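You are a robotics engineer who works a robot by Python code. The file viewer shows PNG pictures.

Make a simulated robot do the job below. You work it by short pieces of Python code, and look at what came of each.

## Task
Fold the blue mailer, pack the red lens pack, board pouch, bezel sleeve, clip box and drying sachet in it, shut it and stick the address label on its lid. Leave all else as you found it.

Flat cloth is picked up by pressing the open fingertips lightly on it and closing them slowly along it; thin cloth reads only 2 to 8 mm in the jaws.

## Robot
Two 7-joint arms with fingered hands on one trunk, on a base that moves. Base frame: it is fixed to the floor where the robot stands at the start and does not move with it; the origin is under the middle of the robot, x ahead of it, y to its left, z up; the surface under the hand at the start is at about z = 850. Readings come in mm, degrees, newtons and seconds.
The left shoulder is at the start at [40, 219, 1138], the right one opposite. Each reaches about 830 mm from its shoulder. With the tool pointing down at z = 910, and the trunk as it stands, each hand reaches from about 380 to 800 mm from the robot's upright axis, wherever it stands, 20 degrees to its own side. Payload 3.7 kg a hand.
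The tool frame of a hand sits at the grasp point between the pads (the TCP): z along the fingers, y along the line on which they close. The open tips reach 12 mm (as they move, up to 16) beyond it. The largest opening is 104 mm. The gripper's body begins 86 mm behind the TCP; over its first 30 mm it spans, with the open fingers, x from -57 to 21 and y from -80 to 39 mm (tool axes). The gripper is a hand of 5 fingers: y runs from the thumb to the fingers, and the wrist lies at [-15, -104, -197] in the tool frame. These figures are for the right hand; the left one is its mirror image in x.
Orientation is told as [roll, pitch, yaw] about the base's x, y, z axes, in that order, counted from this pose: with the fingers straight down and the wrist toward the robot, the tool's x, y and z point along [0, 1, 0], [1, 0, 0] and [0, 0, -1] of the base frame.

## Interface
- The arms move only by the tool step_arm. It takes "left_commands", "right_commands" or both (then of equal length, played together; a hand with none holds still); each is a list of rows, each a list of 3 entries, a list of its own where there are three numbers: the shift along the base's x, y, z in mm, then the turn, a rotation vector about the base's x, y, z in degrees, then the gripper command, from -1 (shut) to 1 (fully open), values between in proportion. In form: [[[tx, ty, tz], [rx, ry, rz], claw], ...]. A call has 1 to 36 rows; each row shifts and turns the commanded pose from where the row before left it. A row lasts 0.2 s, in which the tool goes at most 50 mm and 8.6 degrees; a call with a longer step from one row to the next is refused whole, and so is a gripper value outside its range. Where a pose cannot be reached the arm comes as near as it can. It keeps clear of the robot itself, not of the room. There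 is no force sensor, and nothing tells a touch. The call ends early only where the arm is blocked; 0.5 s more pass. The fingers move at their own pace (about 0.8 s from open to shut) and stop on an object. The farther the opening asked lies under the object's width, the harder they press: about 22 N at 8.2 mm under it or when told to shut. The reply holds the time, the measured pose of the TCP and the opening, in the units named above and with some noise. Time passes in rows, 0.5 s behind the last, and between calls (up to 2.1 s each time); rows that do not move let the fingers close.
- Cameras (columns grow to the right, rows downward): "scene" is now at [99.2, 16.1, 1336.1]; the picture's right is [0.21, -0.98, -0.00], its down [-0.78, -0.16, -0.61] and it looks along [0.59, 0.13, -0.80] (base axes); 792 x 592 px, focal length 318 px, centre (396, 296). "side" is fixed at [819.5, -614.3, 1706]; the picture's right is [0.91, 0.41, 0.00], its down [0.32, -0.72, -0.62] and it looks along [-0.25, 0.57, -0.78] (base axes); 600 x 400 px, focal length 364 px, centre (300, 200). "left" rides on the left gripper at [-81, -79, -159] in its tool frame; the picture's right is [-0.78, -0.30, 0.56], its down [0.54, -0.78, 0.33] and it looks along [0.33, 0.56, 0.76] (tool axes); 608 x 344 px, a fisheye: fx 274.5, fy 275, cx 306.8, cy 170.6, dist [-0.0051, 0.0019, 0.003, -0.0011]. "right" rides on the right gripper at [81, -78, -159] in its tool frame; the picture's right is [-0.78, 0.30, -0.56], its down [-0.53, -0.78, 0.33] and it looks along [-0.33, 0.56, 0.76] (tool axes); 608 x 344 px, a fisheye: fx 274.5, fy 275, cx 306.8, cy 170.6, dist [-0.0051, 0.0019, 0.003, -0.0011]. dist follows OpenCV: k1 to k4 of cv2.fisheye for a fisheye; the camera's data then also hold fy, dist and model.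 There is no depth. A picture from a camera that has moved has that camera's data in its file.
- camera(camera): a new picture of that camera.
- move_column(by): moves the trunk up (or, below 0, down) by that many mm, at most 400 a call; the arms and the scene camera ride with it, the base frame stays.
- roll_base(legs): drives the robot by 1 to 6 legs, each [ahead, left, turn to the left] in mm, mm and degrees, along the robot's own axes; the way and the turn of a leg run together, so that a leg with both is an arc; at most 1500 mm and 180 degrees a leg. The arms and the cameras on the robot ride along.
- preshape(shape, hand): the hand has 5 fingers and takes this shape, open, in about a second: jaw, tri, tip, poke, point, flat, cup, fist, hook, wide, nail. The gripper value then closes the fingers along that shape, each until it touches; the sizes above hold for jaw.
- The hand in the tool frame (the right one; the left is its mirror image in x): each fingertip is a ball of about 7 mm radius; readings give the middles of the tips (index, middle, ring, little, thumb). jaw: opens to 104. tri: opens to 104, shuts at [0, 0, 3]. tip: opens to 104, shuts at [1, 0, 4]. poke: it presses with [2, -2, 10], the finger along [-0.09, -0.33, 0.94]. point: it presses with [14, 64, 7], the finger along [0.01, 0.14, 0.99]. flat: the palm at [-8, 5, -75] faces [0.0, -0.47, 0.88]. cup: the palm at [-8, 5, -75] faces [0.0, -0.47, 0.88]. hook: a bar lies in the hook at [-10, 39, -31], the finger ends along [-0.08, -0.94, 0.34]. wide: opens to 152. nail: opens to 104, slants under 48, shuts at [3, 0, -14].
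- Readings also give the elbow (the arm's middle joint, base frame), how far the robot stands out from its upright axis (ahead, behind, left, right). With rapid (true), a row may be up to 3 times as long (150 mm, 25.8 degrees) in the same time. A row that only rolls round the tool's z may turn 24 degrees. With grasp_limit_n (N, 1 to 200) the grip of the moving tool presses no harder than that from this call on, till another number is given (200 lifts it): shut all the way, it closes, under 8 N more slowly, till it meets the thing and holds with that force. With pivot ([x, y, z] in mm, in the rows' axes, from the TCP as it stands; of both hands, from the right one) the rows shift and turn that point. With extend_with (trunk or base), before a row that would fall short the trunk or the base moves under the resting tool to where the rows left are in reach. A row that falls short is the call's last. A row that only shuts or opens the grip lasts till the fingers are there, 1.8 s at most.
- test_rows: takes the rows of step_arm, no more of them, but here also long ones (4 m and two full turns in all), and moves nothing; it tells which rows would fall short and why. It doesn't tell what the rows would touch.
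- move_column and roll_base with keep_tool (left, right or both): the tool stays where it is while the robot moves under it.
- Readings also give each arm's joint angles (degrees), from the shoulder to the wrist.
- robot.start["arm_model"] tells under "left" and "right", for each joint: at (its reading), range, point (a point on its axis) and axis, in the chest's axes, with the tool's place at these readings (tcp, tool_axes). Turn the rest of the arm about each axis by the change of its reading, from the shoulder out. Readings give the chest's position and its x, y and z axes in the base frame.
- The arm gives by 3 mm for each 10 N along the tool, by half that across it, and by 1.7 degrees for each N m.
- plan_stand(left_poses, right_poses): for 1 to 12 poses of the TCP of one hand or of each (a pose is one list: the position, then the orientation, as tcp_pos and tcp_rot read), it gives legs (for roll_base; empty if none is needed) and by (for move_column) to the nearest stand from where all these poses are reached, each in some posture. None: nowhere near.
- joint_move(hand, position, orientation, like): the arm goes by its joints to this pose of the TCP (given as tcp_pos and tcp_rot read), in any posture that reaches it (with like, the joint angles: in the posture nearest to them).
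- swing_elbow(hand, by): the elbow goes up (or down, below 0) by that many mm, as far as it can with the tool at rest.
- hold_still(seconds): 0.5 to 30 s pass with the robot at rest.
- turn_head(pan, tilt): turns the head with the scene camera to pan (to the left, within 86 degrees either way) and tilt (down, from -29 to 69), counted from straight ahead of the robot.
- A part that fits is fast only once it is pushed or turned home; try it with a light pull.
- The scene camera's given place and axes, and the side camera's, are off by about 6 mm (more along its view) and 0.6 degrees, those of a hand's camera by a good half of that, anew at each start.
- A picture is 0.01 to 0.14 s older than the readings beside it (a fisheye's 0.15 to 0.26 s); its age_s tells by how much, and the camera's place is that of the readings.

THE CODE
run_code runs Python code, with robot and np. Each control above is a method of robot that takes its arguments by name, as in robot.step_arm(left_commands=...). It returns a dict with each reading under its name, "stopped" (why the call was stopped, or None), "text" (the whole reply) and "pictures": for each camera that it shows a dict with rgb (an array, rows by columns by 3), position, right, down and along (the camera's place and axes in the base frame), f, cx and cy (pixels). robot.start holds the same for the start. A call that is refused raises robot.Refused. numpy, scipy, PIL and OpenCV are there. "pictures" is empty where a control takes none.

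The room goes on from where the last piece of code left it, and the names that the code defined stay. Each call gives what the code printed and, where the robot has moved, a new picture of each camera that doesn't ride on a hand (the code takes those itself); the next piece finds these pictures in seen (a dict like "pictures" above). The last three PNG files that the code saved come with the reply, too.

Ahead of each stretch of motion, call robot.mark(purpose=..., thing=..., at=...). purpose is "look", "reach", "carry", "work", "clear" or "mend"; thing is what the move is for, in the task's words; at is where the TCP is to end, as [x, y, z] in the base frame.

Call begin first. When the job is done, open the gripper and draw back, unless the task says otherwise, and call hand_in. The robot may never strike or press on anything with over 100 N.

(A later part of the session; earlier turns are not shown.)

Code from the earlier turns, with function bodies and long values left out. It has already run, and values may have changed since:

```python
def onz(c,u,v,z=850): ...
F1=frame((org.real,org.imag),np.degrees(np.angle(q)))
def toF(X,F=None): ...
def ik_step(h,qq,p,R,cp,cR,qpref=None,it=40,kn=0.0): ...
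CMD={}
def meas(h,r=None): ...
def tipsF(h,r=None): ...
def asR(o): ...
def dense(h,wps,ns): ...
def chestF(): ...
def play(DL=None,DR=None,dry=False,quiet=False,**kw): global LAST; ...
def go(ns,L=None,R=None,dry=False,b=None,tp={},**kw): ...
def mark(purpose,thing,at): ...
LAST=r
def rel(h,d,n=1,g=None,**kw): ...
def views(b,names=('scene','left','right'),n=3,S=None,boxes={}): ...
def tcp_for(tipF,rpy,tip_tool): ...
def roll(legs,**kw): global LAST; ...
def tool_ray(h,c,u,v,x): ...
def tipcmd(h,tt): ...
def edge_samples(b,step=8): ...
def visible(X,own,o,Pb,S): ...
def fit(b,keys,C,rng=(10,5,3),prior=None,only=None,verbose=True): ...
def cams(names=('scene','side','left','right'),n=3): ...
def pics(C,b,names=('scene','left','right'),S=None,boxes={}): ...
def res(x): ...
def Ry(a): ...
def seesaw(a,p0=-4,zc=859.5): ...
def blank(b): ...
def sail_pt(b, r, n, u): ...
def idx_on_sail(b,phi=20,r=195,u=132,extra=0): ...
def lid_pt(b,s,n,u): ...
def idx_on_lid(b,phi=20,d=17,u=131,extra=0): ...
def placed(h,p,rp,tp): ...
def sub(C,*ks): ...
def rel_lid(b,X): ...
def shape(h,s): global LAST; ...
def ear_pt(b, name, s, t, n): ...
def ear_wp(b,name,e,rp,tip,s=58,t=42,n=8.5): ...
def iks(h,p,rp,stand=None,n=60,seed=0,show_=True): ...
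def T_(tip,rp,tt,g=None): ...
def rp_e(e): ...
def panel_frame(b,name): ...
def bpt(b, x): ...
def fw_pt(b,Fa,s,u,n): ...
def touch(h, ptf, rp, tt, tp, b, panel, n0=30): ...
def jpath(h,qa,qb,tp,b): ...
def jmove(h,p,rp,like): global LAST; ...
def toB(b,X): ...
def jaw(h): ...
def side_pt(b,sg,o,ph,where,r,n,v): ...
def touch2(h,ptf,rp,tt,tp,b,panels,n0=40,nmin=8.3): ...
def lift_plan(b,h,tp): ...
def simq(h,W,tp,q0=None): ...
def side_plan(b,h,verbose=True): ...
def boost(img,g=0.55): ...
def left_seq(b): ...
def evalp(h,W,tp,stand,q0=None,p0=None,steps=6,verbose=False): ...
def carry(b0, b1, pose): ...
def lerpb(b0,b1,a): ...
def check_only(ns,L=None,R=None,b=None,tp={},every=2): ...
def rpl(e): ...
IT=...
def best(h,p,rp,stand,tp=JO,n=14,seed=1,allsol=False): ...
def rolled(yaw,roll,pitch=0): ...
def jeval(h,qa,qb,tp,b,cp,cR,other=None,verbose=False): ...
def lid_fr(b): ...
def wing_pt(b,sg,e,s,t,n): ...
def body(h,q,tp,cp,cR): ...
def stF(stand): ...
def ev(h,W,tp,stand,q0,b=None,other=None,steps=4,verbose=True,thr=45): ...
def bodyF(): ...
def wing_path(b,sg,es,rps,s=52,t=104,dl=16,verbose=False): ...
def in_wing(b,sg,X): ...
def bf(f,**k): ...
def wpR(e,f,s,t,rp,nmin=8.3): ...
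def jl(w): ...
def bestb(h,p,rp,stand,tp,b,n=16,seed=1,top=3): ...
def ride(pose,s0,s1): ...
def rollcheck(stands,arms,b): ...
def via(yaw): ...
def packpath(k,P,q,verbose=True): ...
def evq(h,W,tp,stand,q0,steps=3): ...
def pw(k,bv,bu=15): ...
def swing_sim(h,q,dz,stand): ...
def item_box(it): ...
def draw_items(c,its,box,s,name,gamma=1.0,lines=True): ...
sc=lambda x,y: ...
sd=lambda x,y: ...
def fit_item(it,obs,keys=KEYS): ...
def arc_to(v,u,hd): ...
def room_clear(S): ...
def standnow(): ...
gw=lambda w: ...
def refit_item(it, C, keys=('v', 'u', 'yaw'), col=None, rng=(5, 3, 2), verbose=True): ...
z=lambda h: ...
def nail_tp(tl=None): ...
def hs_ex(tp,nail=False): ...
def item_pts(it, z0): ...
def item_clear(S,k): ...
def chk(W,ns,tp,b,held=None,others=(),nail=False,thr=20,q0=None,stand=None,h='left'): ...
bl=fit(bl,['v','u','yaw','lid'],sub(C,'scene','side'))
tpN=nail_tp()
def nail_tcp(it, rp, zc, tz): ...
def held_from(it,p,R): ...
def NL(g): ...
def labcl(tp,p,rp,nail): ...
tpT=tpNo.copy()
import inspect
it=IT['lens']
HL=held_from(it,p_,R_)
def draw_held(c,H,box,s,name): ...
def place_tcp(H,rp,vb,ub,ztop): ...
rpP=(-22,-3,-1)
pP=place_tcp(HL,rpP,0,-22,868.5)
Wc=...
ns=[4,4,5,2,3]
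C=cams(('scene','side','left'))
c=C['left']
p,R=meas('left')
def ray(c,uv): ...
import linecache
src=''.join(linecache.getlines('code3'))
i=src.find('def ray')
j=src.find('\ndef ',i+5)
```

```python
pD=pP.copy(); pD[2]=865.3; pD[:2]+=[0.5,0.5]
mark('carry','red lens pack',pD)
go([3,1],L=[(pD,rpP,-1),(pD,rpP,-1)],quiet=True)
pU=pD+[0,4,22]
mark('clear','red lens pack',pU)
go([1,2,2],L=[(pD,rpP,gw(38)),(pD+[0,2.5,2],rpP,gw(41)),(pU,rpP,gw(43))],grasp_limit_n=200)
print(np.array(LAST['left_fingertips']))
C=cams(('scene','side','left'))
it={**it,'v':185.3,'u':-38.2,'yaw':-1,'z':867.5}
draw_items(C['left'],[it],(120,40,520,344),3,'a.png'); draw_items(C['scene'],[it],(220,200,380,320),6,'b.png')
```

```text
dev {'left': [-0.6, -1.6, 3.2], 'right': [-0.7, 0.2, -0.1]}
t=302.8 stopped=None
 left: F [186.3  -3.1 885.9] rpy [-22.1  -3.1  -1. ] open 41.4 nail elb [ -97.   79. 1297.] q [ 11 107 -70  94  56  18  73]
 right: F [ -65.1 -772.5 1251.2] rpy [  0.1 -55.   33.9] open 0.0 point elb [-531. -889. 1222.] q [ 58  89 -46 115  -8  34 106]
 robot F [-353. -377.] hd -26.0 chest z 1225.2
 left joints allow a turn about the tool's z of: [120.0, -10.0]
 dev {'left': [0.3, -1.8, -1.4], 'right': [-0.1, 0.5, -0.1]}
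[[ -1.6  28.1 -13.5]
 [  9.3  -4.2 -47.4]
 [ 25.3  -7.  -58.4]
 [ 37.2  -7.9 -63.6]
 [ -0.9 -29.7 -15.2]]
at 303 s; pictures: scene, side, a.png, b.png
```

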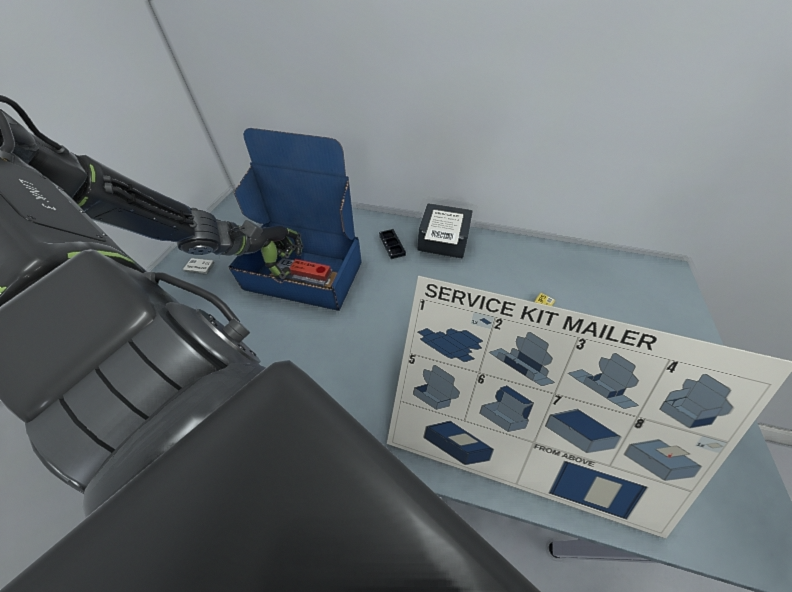

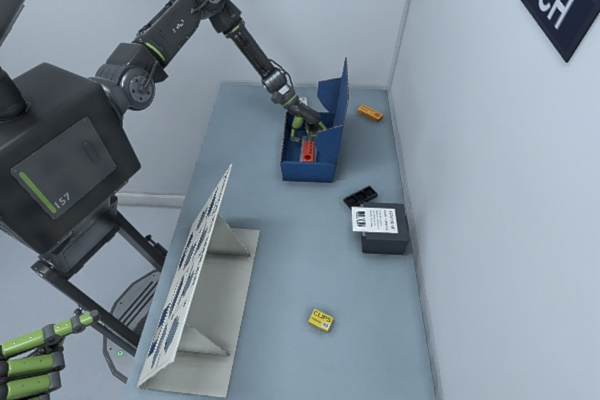

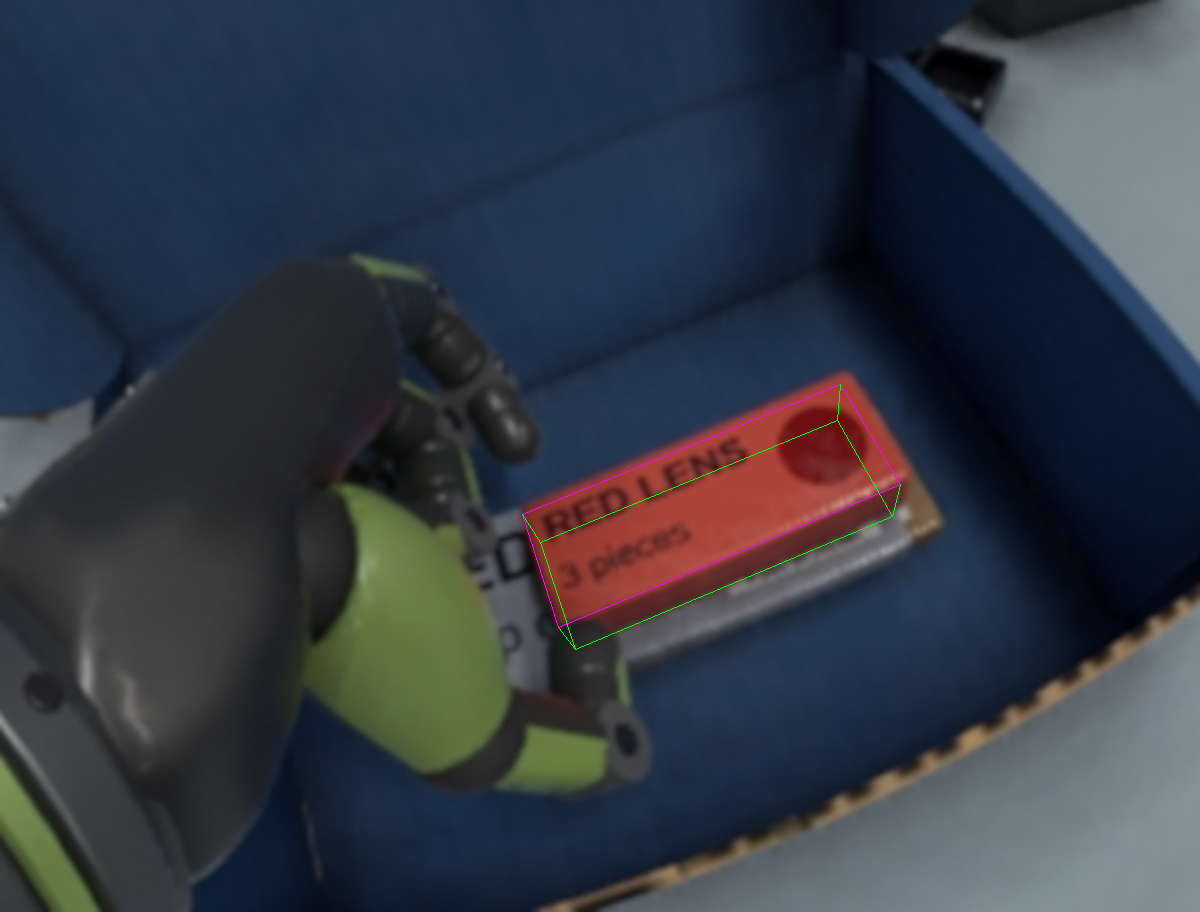

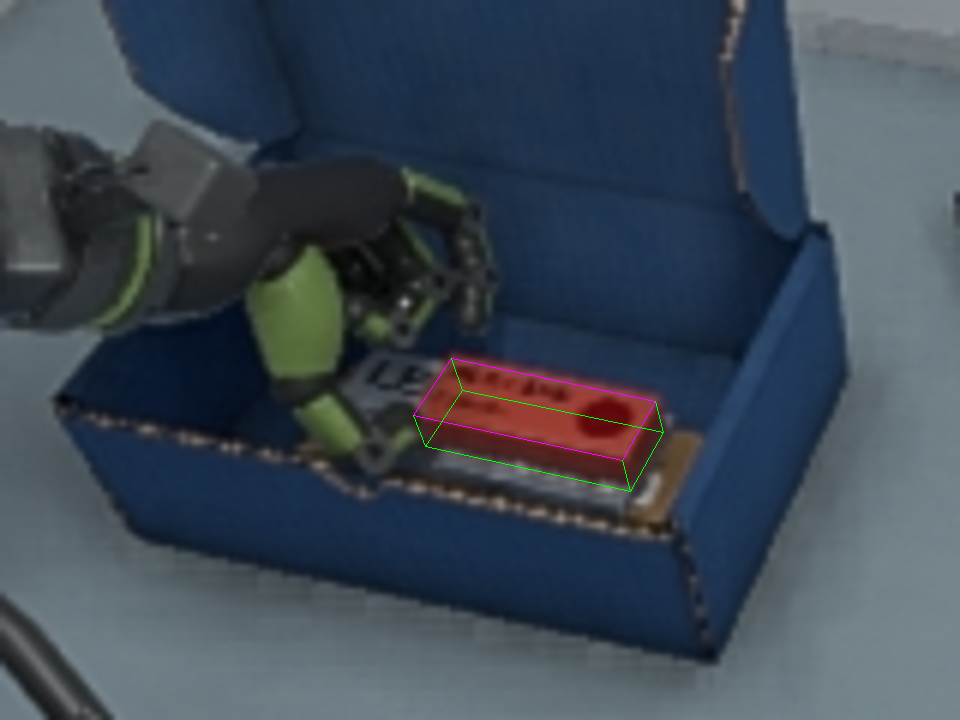

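```python
IT['lens']={**it,'u':-39}
ic=refit_item(IT['clips'],{'side':C['side']},keys=('v','u','yaw')); print(IT['clips'])
ic=IT['clips']; rpC=(-12,0,-24.6)
pC=nail_tcp(ic,rpC,861,-12); print(pC)
p0=CMD['left'][0]
Wn=[(p0+[-2,0,35],rpP,gw(43)),(p0+[-28,-20,78],(-21,-3,-2),gw(43)),([120,-140,965],(-20,-3,-5),gw(43)),([185,-300,950],(-17,0,-15),gw(52)),([226,-510,915],rpC,gw(60)),(pC+[0,0,28],rpC,gw(60))]
nsn=[2,2,5,5,6,3]
qe=chk(Wn,nsn,NL,bl,nail=True,thr=35,others=['clips'])
go(nsn,L=Wn,dry=True)
```

```text
{'v': 235.7, 'u': -574.5, 'yaw': 66.2, 'L': 47.9, 'W': 33.7, 'H': 15.5} [60] 0.73
{'v': 233.1, 'u': -572.0, 'yaw': 65.4, 'L': 47.9, 'W': 33.7, 'H': 15.5}
[ 232.57848555 -573.85975377  849.13748178]
  [184  -1 922] [-22  -3  -1] q [  8 113 -67  97  53  19  79] elb [-102   74 1330] step [19  0] {'F': (18, 'f4'), 'B': (25, 'pip'), 'lid': (23, 'pip'), 'eBL': (33, 'f3'), 'wL': (18, 'palm'), 'sL': (29, 'f3'), 'iL': (29, 'f3')}
  [158 -21 965] [-21  -3  -2] q [ 13 122 -69 108  56  17  77] elb [-128   65 1374] step [29  1] {'wL': (28, 'palm')}
  [ 120 -140  965] [-20  -3  -5] q [ 59 115 -89 130  51 -21  70] elb [-185  111 1284] step [28  1] {'wR': (21, 'pip')}
  [ 185 -300  950] [-17   0 -15] q [ 64  80 -81 120  51 -46  70] elb [ -31   50 1197] step [38  2] {'wR': (22, 'f3'), 'board': 50}
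  [ 226 -510  915] [-12   0 -25] q [ 69  40 -83  91  47 -56  67] elb [  73 -136 1138] step [39  2] {'board': 50}
  [ 233 -574  877] [-12   0 -25] q [ 68  27 -84  76  44 -52  67] elb [  72 -205 1117] step [27  0] {'board': 39, 'clips': (13, 'f4'), 'table': 24}
 check {'lboard': (39, 22), 'ltable': (32, 22)} {'left': [68, 27, -84, 76, 44, -52, 67], 'right': [58, 88, -46, 114, -9, 34, 106]}
 max step {'left_commands': (39, np.float64(2.2))}
 test: ['every row is in reach']
at 303 s; pictures: scene, side
```

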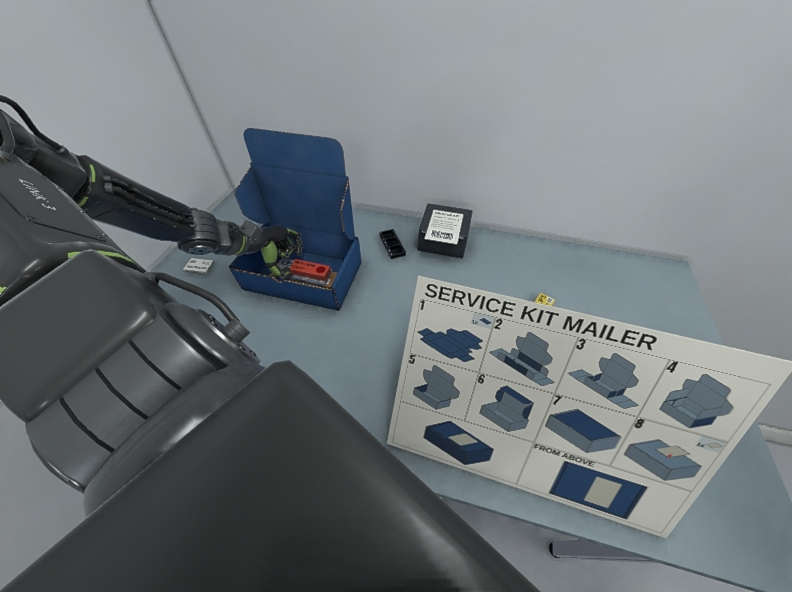

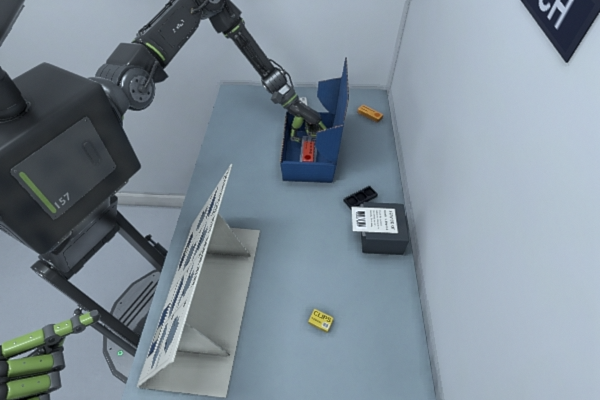

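```python
mark('reach','clip box',pC)
D=dense('left',Wn,nsn)
r=play(D[:15])
cp,cR=chestF(); q=np.array(LAST['left_joint angles'],float); mn=999
for p,R,g in D[15:]:
    q,ep,er=ik_step('left',q,p,R,cp,cR); S,lab,pts=body('left',q,NL(g),cp,cR); mn=min(mn,room_clear(S)['board'])
print('board',mn,q.round())
if mn>28 and not r['stopped']:
    play(D[15:])
    print(np.array(LAST['left_fingertips']))
    C=cams(('scene','side','left'))
    draw_items(C['left'],[ic],(220,110,440,320),5,'a.png'); draw_items(C['side'],[ic],(270,260,370,350),10,'b.png')
```

```text
t=306.4 stopped=None
 left: F [ 194.8 -336.6  946.8] rpy [-16.3   0.  -16.6] open 52.7 nail elb [  -3.   25. 1180.] q [ 65  73 -80 118  50 -50  72]
 right: F [ -65.  -772.7 1249.7] rpy [  0.1 -55.1  33.7] open 0.0 point elb [-531. -890. 1223.] q [ 58  89 -46 115  -8  34 105]
 robot F [-353. -377.] hd -26.0 chest z 1223.8
 left joints allow a turn about the tool's z of: [20.0, -120.0]
 dev {'left': [1.0, -1.5, 1.0], 'right': [-0.0, 0.2, -1.6]}
board 40.46708741862453 [ 68.  27. -84.  77.  44. -52.  67.]
t=309.1 stopped=None
 left: F [ 233.7 -574.5  875.8] rpy [-12.2   0.2 -24.6] open 59.1 nail elb [  74. -202. 1114.] q [ 66  27 -82  77  43 -53  66]
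 right: F [ -65.2 -775.  1250.3] rpy [  0.2 -55.1  33.7] open 0.0 point elb [-532. -888. 1228.] q [ 57  89 -47 115  -7  34 104]
 robot F [-353. -377.] hd -26.0 chest z 1226.6
 left joints allow a turn about the tool's z of: [30.0, -90.0]
 dev {'left': [1.1, -0.6, -1.3], 'right': [-0.2, -2.1, -1.0]}
[[  0.5  36.5  -5.9]
 [  9.1  -3.9 -47.4]
 [ 24.8  -8.2 -55.2]
 [ 36.   -8.1 -61.8]
 [ -0.8 -38.3  -6.2]]
at 309 s; pictures: scene, side, a.png, b.png
```

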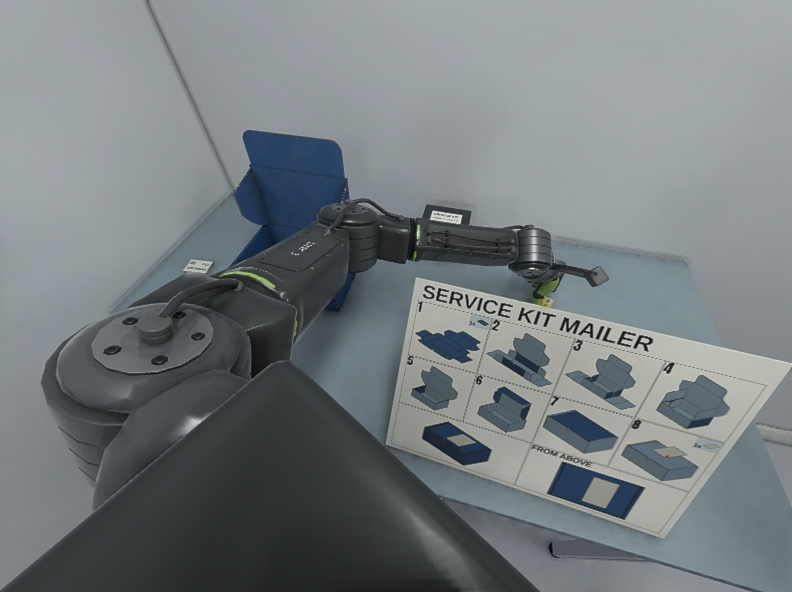

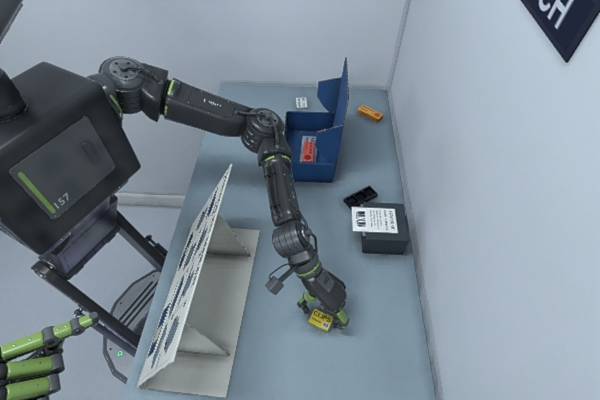

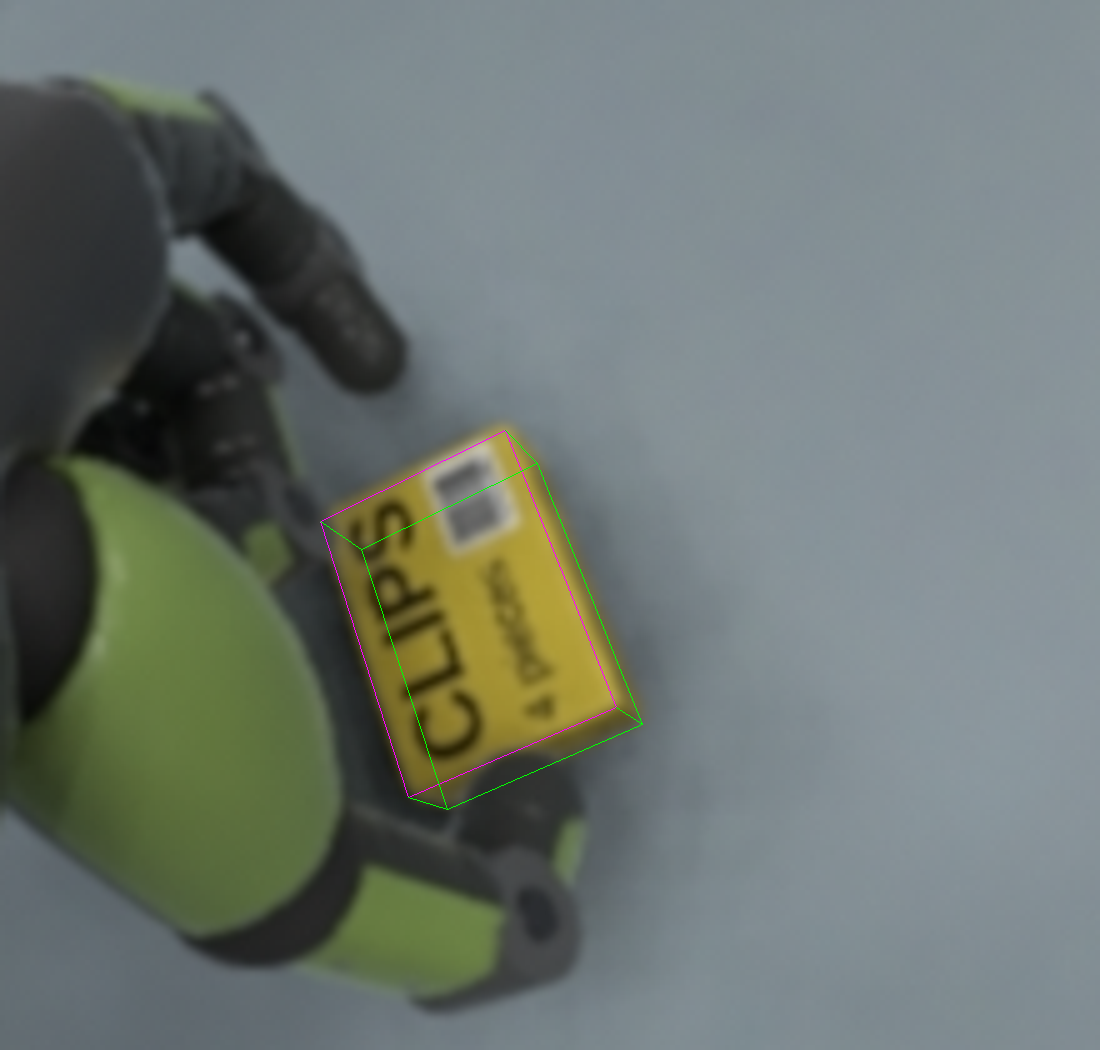

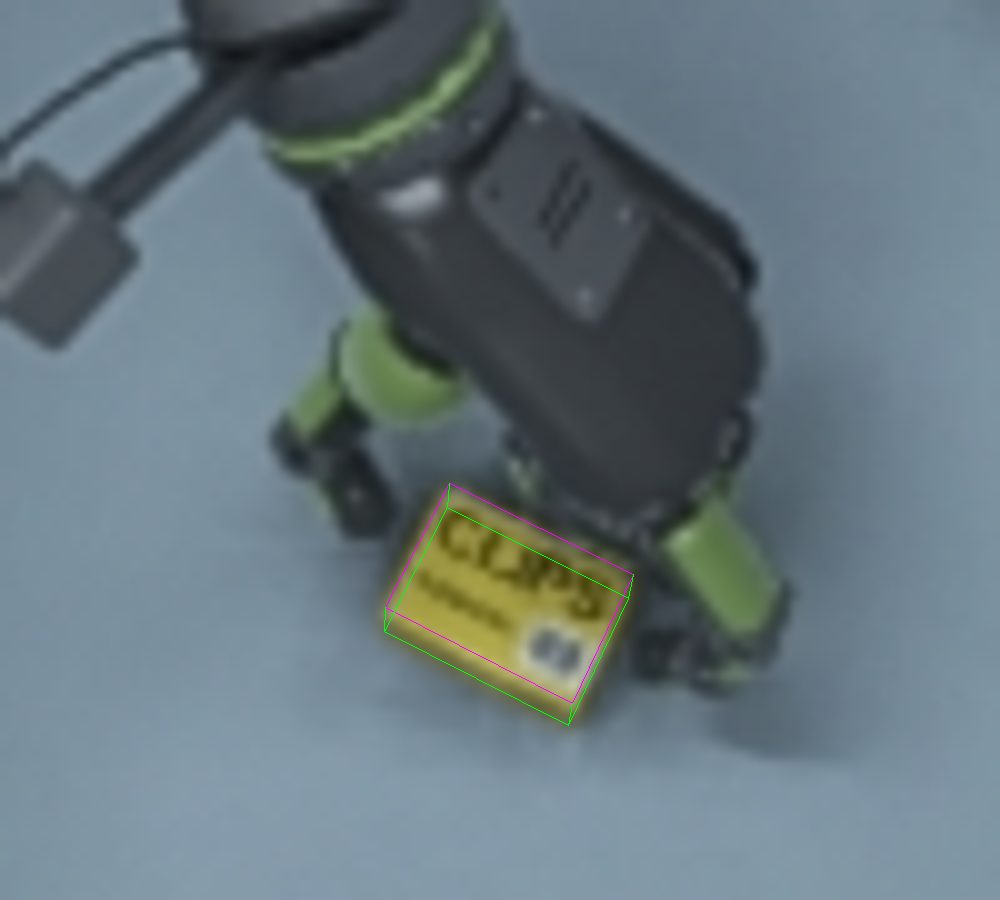

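```python
R_=asR(rpC); ey=R_[:,1]
pC=np.array([ic['v'],ic['u'],860.5])+ey*0.7-R_@np.array([-1.5,-0.9,-12.8])-np.array([1.0,-0.6,0]); print(pC)
pC[2]=847.8
go([3,1,2,4],L=[(pC+[0,0,5.2],rpC,gw(60)),(pC+[0,0,5.0],rpC,gw(60)),(pC+[0,0,1.5],rpC,-1),(pC,rpC,-1)],grasp_limit_n=7.5)
print(np.array(LAST['left_fingertips'])); print(tipsF('left')[[0,4]].round(1))
C=cams(('side','left'))
draw_items(C['left'],[ic],(220,110,440,320),5,'a.png'); draw_items(C['side'],[ic],(270,260,370,350),10,'b.png')
```

```text
[ 233.05771843 -573.15172104  847.66784317]
t=311.6 stopped=None
 left: F [ 232.5 -575.   847.4] rpy [-12.2   0.2 -24.6] open 46.3 nail elb [  67. -207. 1103.] q [ 65  26 -84  74  41 -49  67]
 right: F [ -65.3 -774.8 1250.4] rpy [  0.2 -55.1  33.7] open 0.0 point elb [-529. -891. 1225.] q [ 57  89 -46 115  -7  34 105]
 robot F [-353. -377.] hd -26.0 chest z 1224.7
 left joints allow a turn about the tool's z of: [30.0, -80.0]
 dev {'left': [-0.5, -1.8, -0.4], 'right': [-0.3, -1.8, -0.9]}
[[ -1.4  27.5 -13.4]
 [  9.3  -4.  -57.4]
 [ 25.2  -6.6 -64.4]
 [ 36.3  -6.4 -68.9]
 [ -1.1 -30.4 -12.7]]
[[ 258.2 -585.1  860.7]
 [ 205.6 -560.9  860.2]]
at 312 s; pictures: scene, side, a.png, b.png
```

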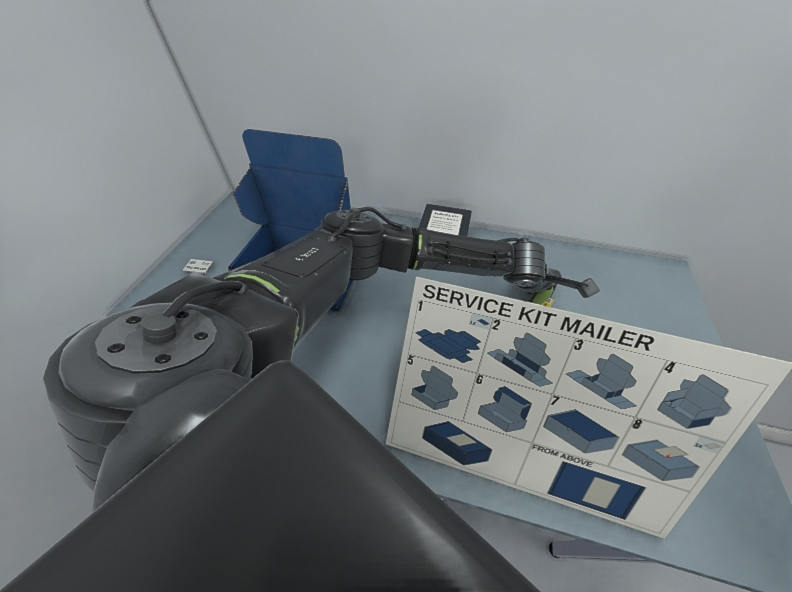

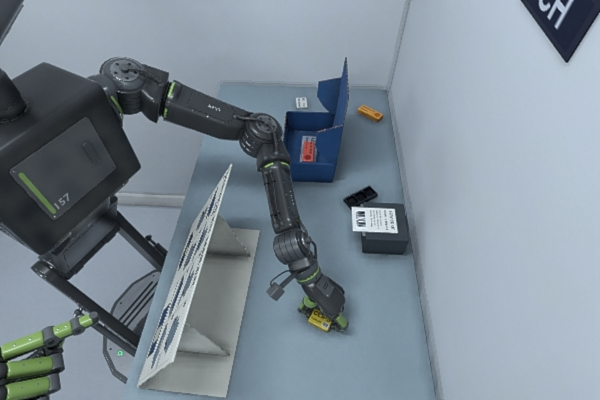

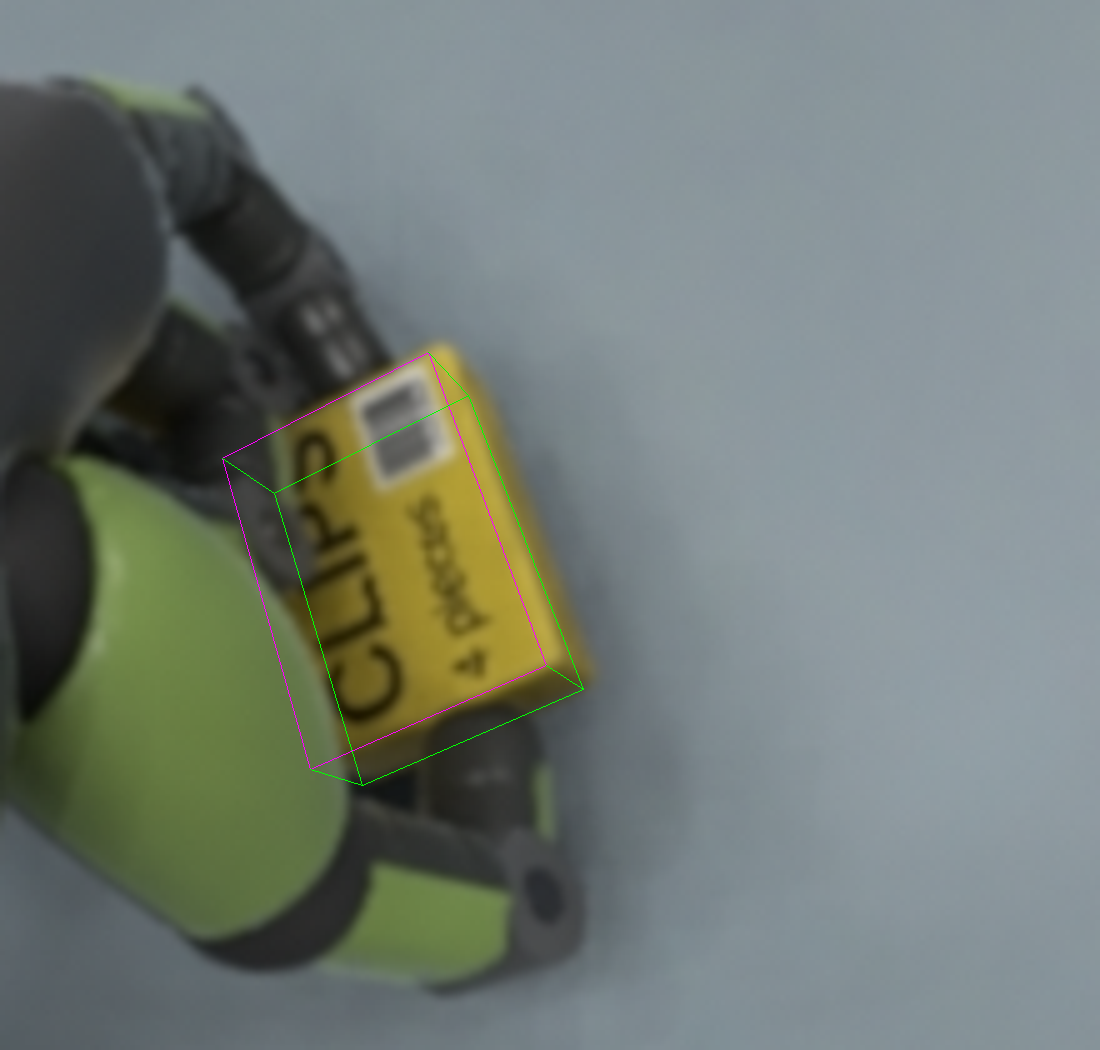

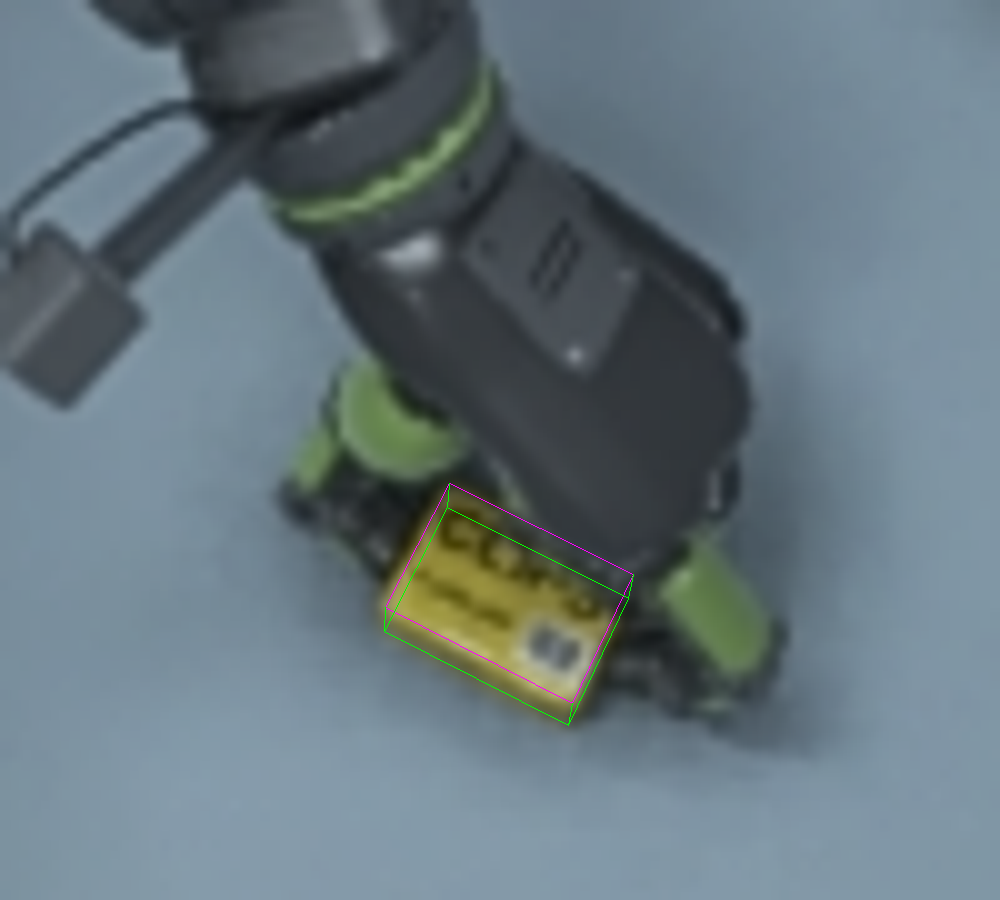

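```python
p_,R_=meas('left'); icn={**ic,'v':232.3,'u':-573.0}; HC=held_from(icn,p_,R_)
for rp in [(-12,0,0),(-8,0,0),(-12,0,-5)]:
  for ub in (42,):
    pP=place_tcp(HC,rp,0,ub,867.8); print(rp,pP.round(1),toB(bl,pP).round(1))
    p0=CMD['left'][0]
    Wc=[(p0+[0,2,16],rpC,-1),([226,-510,912],(-14,0,-24),-1),([185,-300,950],(-17,0,-15),-1),([120,-140,965],(-16,0,-5),-1),(pP+[-25,-28,95],rp,-1),(pP+[0,0,50],rp,-1),(pP+[0,0,8],rp,-1)]
    nsc=[2,3,7,5,5,2,3]
    qe=chk(Wc,nsc,nail_tp(),bl,held=HC,nail=True,others=['lens'],thr=25)
```

```text
(-12, 0, 0) [186.4  24.1 864.8] [ 1.1 40.3 13.3]
  [ 233 -571  864] [-12   0 -25] q [ 66  27 -84  76  43 -51  67] elb [  71 -204 1109] step [10  0] {'board': 41, 'table': 6}
  [ 226 -510  912] [-14   0 -24] q [ 68  40 -81  92  46 -54  67] elb [  71 -132 1133] step [31  1] {'board': 46}
  [ 185 -300  950] [-17   0 -15] q [ 63  80 -79 120  51 -46  70] elb [ -31   50 1196] step [33  1] {'board': 49}
  [ 120 -140  965] [-16   0  -5] q [ 57 113 -84 130  55 -28  67] elb [-175  108 1286] step [37  2] {'wR': (18, 'pip')}
  [161  -4 960] [-12   0   0] q [ 42 118 -80 109  99 -14  22] elb [-175   98 1324] step [31  1] {'wR': (25, 'pip')}
  [186  24 915] [-12   0   0] q [ 51 109 -89  97 111 -14   5] elb [-152  105 1280] step [30  0] {'wL': (3, 'palm'), 'lid': (19, 'pip'), 'eBL': (25, 'f3'), 'sL': (23, 'f3'), 'iL': (23, 'f3')}
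  [186  24 873] [-12   0   0] q [ 54 105 -97  94 115  -9   0] elb [-134  103 1259] step [17  0] {'F': (11, 'f4'), 'B': (15, 'pip'), 'lid': (18, 'pip'), 'eBL': (10, 'f3'), 'wL': (6, 'palm'), 'oL': (13, 'f3'), 'sL': (6, 'f3'), 'iL': (6, 'f3'), 'lens': (3, 'item'), 'table': 25, 'base': (23, 'item'), 'eFL': (23, 'f3')}
(-8, 0, 0) [186.4  24.9 865.9] [ 1.1 41.1 14.4]
  [ 233 -571  864] [-12   0 -25] q [ 66  27 -84  76  43 -51  67] elb [  71 -204 1109] step [10  0] {'board': 41, 'table': 6}
  [ 226 -510  912] [-14   0 -24] q [ 68  40 -81  92  46 -54  67] elb [  71 -132 1133] step [31  1] {'board': 46}
  [ 185 -300  950] [-17   0 -15] q [ 63  80 -79 120  51 -46  70] elb [ -31   50 1196] step [33  1] {'board': 49}
  [ 120 -140  965] [-16   0  -5] q [ 57 113 -84 130  55 -28  67] elb [-175  108 1286] step [37  2] {'wR': (18, 'pip')}
  [161  -3 961] [-8  0  0] q [ 43 118 -78 112  82 -17  37] elb [-175   98 1324] step [31  2] {'wR': (25, 'pip')}
  [186  25 916] [-8  0  0] q [ 42 110 -82 100  93 -13  23] elb [-144  100 1294] step [30  0] {'wL': (8, 'palm'), 'lid': (19, 'pip')}
  [186  25 874] [-8  0  0] q [ 39 105 -86  96  83  -7  33] elb [-124   97 1274] step [17  0] {'F': (11, 'f4'), 'B': (15, 'pip'), 'lid': (18, 'pip'), 'eBL': (14, 'f3'), 'wL': (9, 'palm'), 'oL': (18, 'f3'), 'sL': (11, 'f3'), 'iL': (11, 'f3'), 'lens': (4, 'item'), 'table': 25, 'base': (23, 'item')}
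(-12, 0, -5) [186.3  24.  864.8] [ 0.9 40.2 13.3]
  [ 233 -571  864] [-12   0 -25] q [ 66  27 -84  76  43 -51  67] elb [  71 -204 1109] step [10  0] {'board': 41, 'table': 6}
  [ 226 -510  912] [-14   0 -24] q [ 68  40 -81  92  46 -54  67] elb [  71 -132 1133] step [31  1] {'board': 46}
  [ 185 -300  950] [-17   0 -15] q [ 63  80 -79 120  51 -46  70] elb [ -31   50 1196] step [33  1] {'board': 49}
  [ 120 -140  965] [-16   0  -5] q [ 57 113 -84 130  55 -28  67] elb [-175  108 1286] step [37  2] {'wR': (18, 'pip')}
  [161  -4 960] [-12   0  -5] q [ 50 117 -83 107 111 -19   4] elb [-181  104 1308] step [31  1] {'wR': (24, 'pip')}
  [186  24 915] [-12   0  -5] q [ 59 109 -94  95 120 -19 -11] elb [-156  108 1267] step [30  0] {'wL': (3, 'palm'), 'lid': (18, 'pip'), 'sL': (25, 'f3'), 'iL': (25, 'f3')}
  [186  24 873] [-12   0  -5] q [  64  104 -105   91  127  -14  -18] elb [-140  106 1248] step [17  0] {'F': (12, 'f4'), 'B': (15, 'pip'), 'lid': (18, 'pip'), 'eBL': (11, 'f3'), 'wL': (6, 'palm'), 'oL': (14, 'f3'), 'sL': (8, 'f3'), 'iL': (8, 'f3'), 'lens': (2, 'item'), 'table': 25, 'base': (23, 'item'), 'eFL': (23, 'f3')}
at 312 s; pictures: none, as the robot has not moved
```

```python
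for rp in [(-4,0,0),(-2,0,-3),(0,0,0)]:
  for ub in (42,):
    pP=place_tcp(HC,rp,1,ub,867.8); print(rp,pP.round(1),toB(bl,pP).round(1))
    p0=CMD['left'][0]
    Wc=[(p0+[0,2,16],rpC,-1),([226,-510,912],(-14,0,-24),-1),([185,-300,950],(-17,0,-15),-1),([118,-140,963],(-12,0,-5),-1),(pP+[-28,-35,92],rp,-1),(pP+[-3,-6,48],rp,-1),(pP+[0,0,8],rp,-1),(pP+[0,0,-3],rp,-1)]
    nsc=[2,3,7,5,4,2,3,1]
    qe=chk(Wc,nsc,nail_tp(),bl,held=HC,nail=True,others=['lens'],thr=25)
```

```text
(-4, 0, 0) [187.4  25.7 867. ] [ 2.1 41.9 15.5]
  [ 233 -571  864] [-12   0 -25] q [ 66  27 -84  76  43 -51  67] elb [  71 -204 1109] step [10  0] {'board': 41, 'table': 6}
  [ 226 -510  912] [-14   0 -24] q [ 68  40 -81  92  46 -54  67] elb [  71 -132 1133] step [31  1] {'board': 46}
  [ 185 -300  950] [-17   0 -15] q [ 63  80 -79 120  51 -46  70] elb [ -31   50 1196] step [33  1] {'board': 49}
  [ 118 -140  963] [-12   0  -5] q [ 58 112 -84 132  50 -33  70] elb [-170  108 1282] step [37  2] {'board': 49, 'wR': (21, 'pip')}
  [159  -9 959] [-4  0  0] q [ 48 117 -80 115  67 -24  48] elb [-179  103 1311] step [38  2] {}
  [184  20 915] [-4  0  0] q [ 46 110 -84 103  70 -17  43] elb [-147  102 1289] step [30  0] {'lid': (21, 'pip'), 'wL': (19, 'palm')}
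  [187  26 875] [-4  0  0] q [ 47 105 -90  99  62 -13  50] elb [-130  100 1267] step [16  0] {'F': (12, 'f4'), 'B': (14, 'pip'), 'lid': (17, 'pip'), 'wL': (16, 'palm'), 'sL': (15, 'f3'), 'iL': (15, 'f3'), 'lens': (4, 'item'), 'eBL': (18, 'f3'), 'oL': (22, 'f3'), 'table': 25, 'base': (23, 'item')}
  [187  26 864] [-4  0  0] q [ 49 103 -93  98  58 -12  53] elb [-126  100 1260] step [11  0] {'table': 14, 'base': (12, 'item'), 'F': (11, 'f4'), 'B': (13, 'pip'), 'lid': (21, 'f0'), 'eBL': (16, 'f3'), 'wL': (22, 'palm'), 'oL': (20, 'f3'), 'sL': (14, 'f3'), 'iL': (14, 'f3'), 'lens': (2, 'item')}
(-2, 0, -3) [187.5  26.  867.5] [ 2.1 42.2 16. ]
  [ 233 -571  864] [-12   0 -25] q [ 66  27 -84  76  43 -51  67] elb [  71 -204 1109] step [10  0] {'board': 41, 'table': 6}
  [ 226 -510  912] [-14   0 -24] q [ 68  40 -81  92  46 -54  67] elb [  71 -132 1133] step [31  1] {'board': 46}
  [ 185 -300  950] [-17   0 -15] q [ 63  80 -79 120  51 -46  70] elb [ -31   50 1196] step [33  1] {'board': 49}
  [ 118 -140  963] [-12   0  -5] q [ 58 112 -84 132  50 -33  70] elb [-170  108 1282] step [37  2] {'board': 49, 'wR': (21, 'pip')}
  [159  -9 960] [-2  0 -3] q [ 47 117 -79 115  68 -24  44] elb [-177  102 1313] step [38  3] {}
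  [184  20 916] [-2  0 -3] q [ 44 110 -82 103  71 -17  38] elb [-145  101 1290] step [30  0] {'lid': (21, 'pip'), 'wL': (22, 'palm')}
  [187  26 876] [-2  0 -3] q [ 46 105 -89  99  63 -13  45] elb [-129  100 1269] step [16  0] {'F': (12, 'f4'), 'B': (14, 'pip'), 'lid': (17, 'pip'), 'wL': (18, 'palm'), 'lens': (4, 'item'), 'eBL': (21, 'f3'), 'sL': (19, 'f3'), 'iL': (19, 'f3'), 'table': 25, 'base': (23, 'item')}
  [187  26 865] [-2  0 -3] q [ 47 103 -91  98  59 -12  49] elb [-125   99 1262] step [11  0] {'table': 14, 'base': (12, 'item'), 'F': (11, 'f4'), 'B': (13, 'pip'), 'lid': (21, 'f0'), 'eBL': (20, 'f3'), 'wL': (22, 'palm'), 'oL': (24, 'f3'), 'sL': (17, 'f3'), 'iL': (17, 'f3'), 'lens': (2, 'item')}
(0, 0, 0) [187.4  26.4 868.1] [ 2.1 42.6 16.6]
  [ 233 -571  864] [-12   0 -25] q [ 66  27 -84  76  43 -51  67] elb [  71 -204 1109] step [10  0] {'board': 41, 'table': 6}
  [ 226 -510  912] [-14   0 -24] q [ 68  40 -81  92  46 -54  67] elb [  71 -132 1133] step [31  1] {'board': 46}
  [ 185 -300  950] [-17   0 -15] q [ 63  80 -79 120  51 -46  70] elb [ -31   50 1196] step [33  1] {'board': 49}
  [ 118 -140  963] [-12   0  -5] q [ 58 112 -84 132  50 -33  70] elb [-170  108 1282] step [37  2] {'board': 49, 'wR': (21, 'pip')}
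  [159  -9 960] [0 0 0] q [ 50 116 -80 117  60 -30  52] elb [-179  104 1305] step [39  3] {}
  [184  20 916] [0 0 0] q [ 49 109 -85 106  60 -23  50] elb [-149  103 1284] step [30  0] {'lid': (21, 'pip'), 'wL': (24, 'palm')}
  [187  26 876] [0 0 0] q [ 51 105 -92 101  51 -19  57] elb [-132  102 1264] step [16  0] {'F': (12, 'f4'), 'B': (14, 'pip'), 'lid': (17, 'pip'), 'wL': (20, 'palm'), 'lens': (5, 'item'), 'eBL': (21, 'f3'), 'sL': (19, 'f3'), 'iL': (19, 'f3'), 'table': 25, 'base': (23, 'item')}
  [187  26 865] [0 0 0] q [ 52 103 -94 100  47 -18  61] elb [-128  101 1258] step [11  0] {'table': 14, 'base': (12, 'item'), 'F': (11, 'f4'), 'B': (13, 'pip'), 'lid': (20, 'f0'), 'eBL': (20, 'f3'), 'wL': (24, 'palm'), 'oL': (25, 'f3'), 'sL': (18, 'f3'), 'iL': (18, 'f3'), 'lens': (2, 'item')}
at 312 s; pictures: none, as the robot has not moved
```

```python
rpP=(-4,0,0); pP=place_tcp(HC,rpP,0.5,44,867.8)
Wc=[(p0+[0,2,16],rpC,-1),([226,-510,912],(-14,0,-24),-1),([185,-300,950],(-17,0,-15),-1),([118,-140,963],(-12,0,-5),-1),(pP+[-28,-35,92],rpP,-1),(pP+[-3,-6,48],rpP,-1),(pP+[0,0,20],rpP,-1)]
nsc=[2,3,7,5,5,2,2]
mark('carry','clip box',pP)
go(nsc,L=Wc,grasp_limit_n=9)
print(np.array(LAST['left_fingertips'])[[0,4]], toB(bl,meas('left')[0]).round(1))
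C=cams(('scene','side','left'))
draw_held(C['side'],HC,(265,90,365,190),9,'b.png'); draw_held(C['left'],HC,(120,40,520,344),3,'a.png'); draw_held(C['scene'],HC,(220,200,380,320),6,'c.png')
```

```text
t=318.0 stopped=None
 left: F [187.1  25.6 885.2] rpy [-4.2  0.1 -0.2] open 42.9 nail elb [-135.   99. 1273.] q [ 47 106 -88 100  66 -14  46]
 right: F [ -65.3 -772.3 1251.1] rpy [  0.2 -55.1  33.8] open 0.0 point elb [-528. -891. 1229.] q [ 57  89 -47 115  -7  34 105]
 robot F [-353. -377.] hd -26.0 chest z 1227.1
 left joints allow a turn about the tool's z of: [0.0, -160.0]
 dev {'left': [0.1, -2.0, -1.8], 'right': [-0.3, 0.6, -0.2]}
[[ -1.4  27.5 -13.4]
 [ -1.4 -30.1 -13.9]] [ 1.7 41.8 33.7]
at 318 s; pictures: scene, side, b.png, a.png, c.png
```

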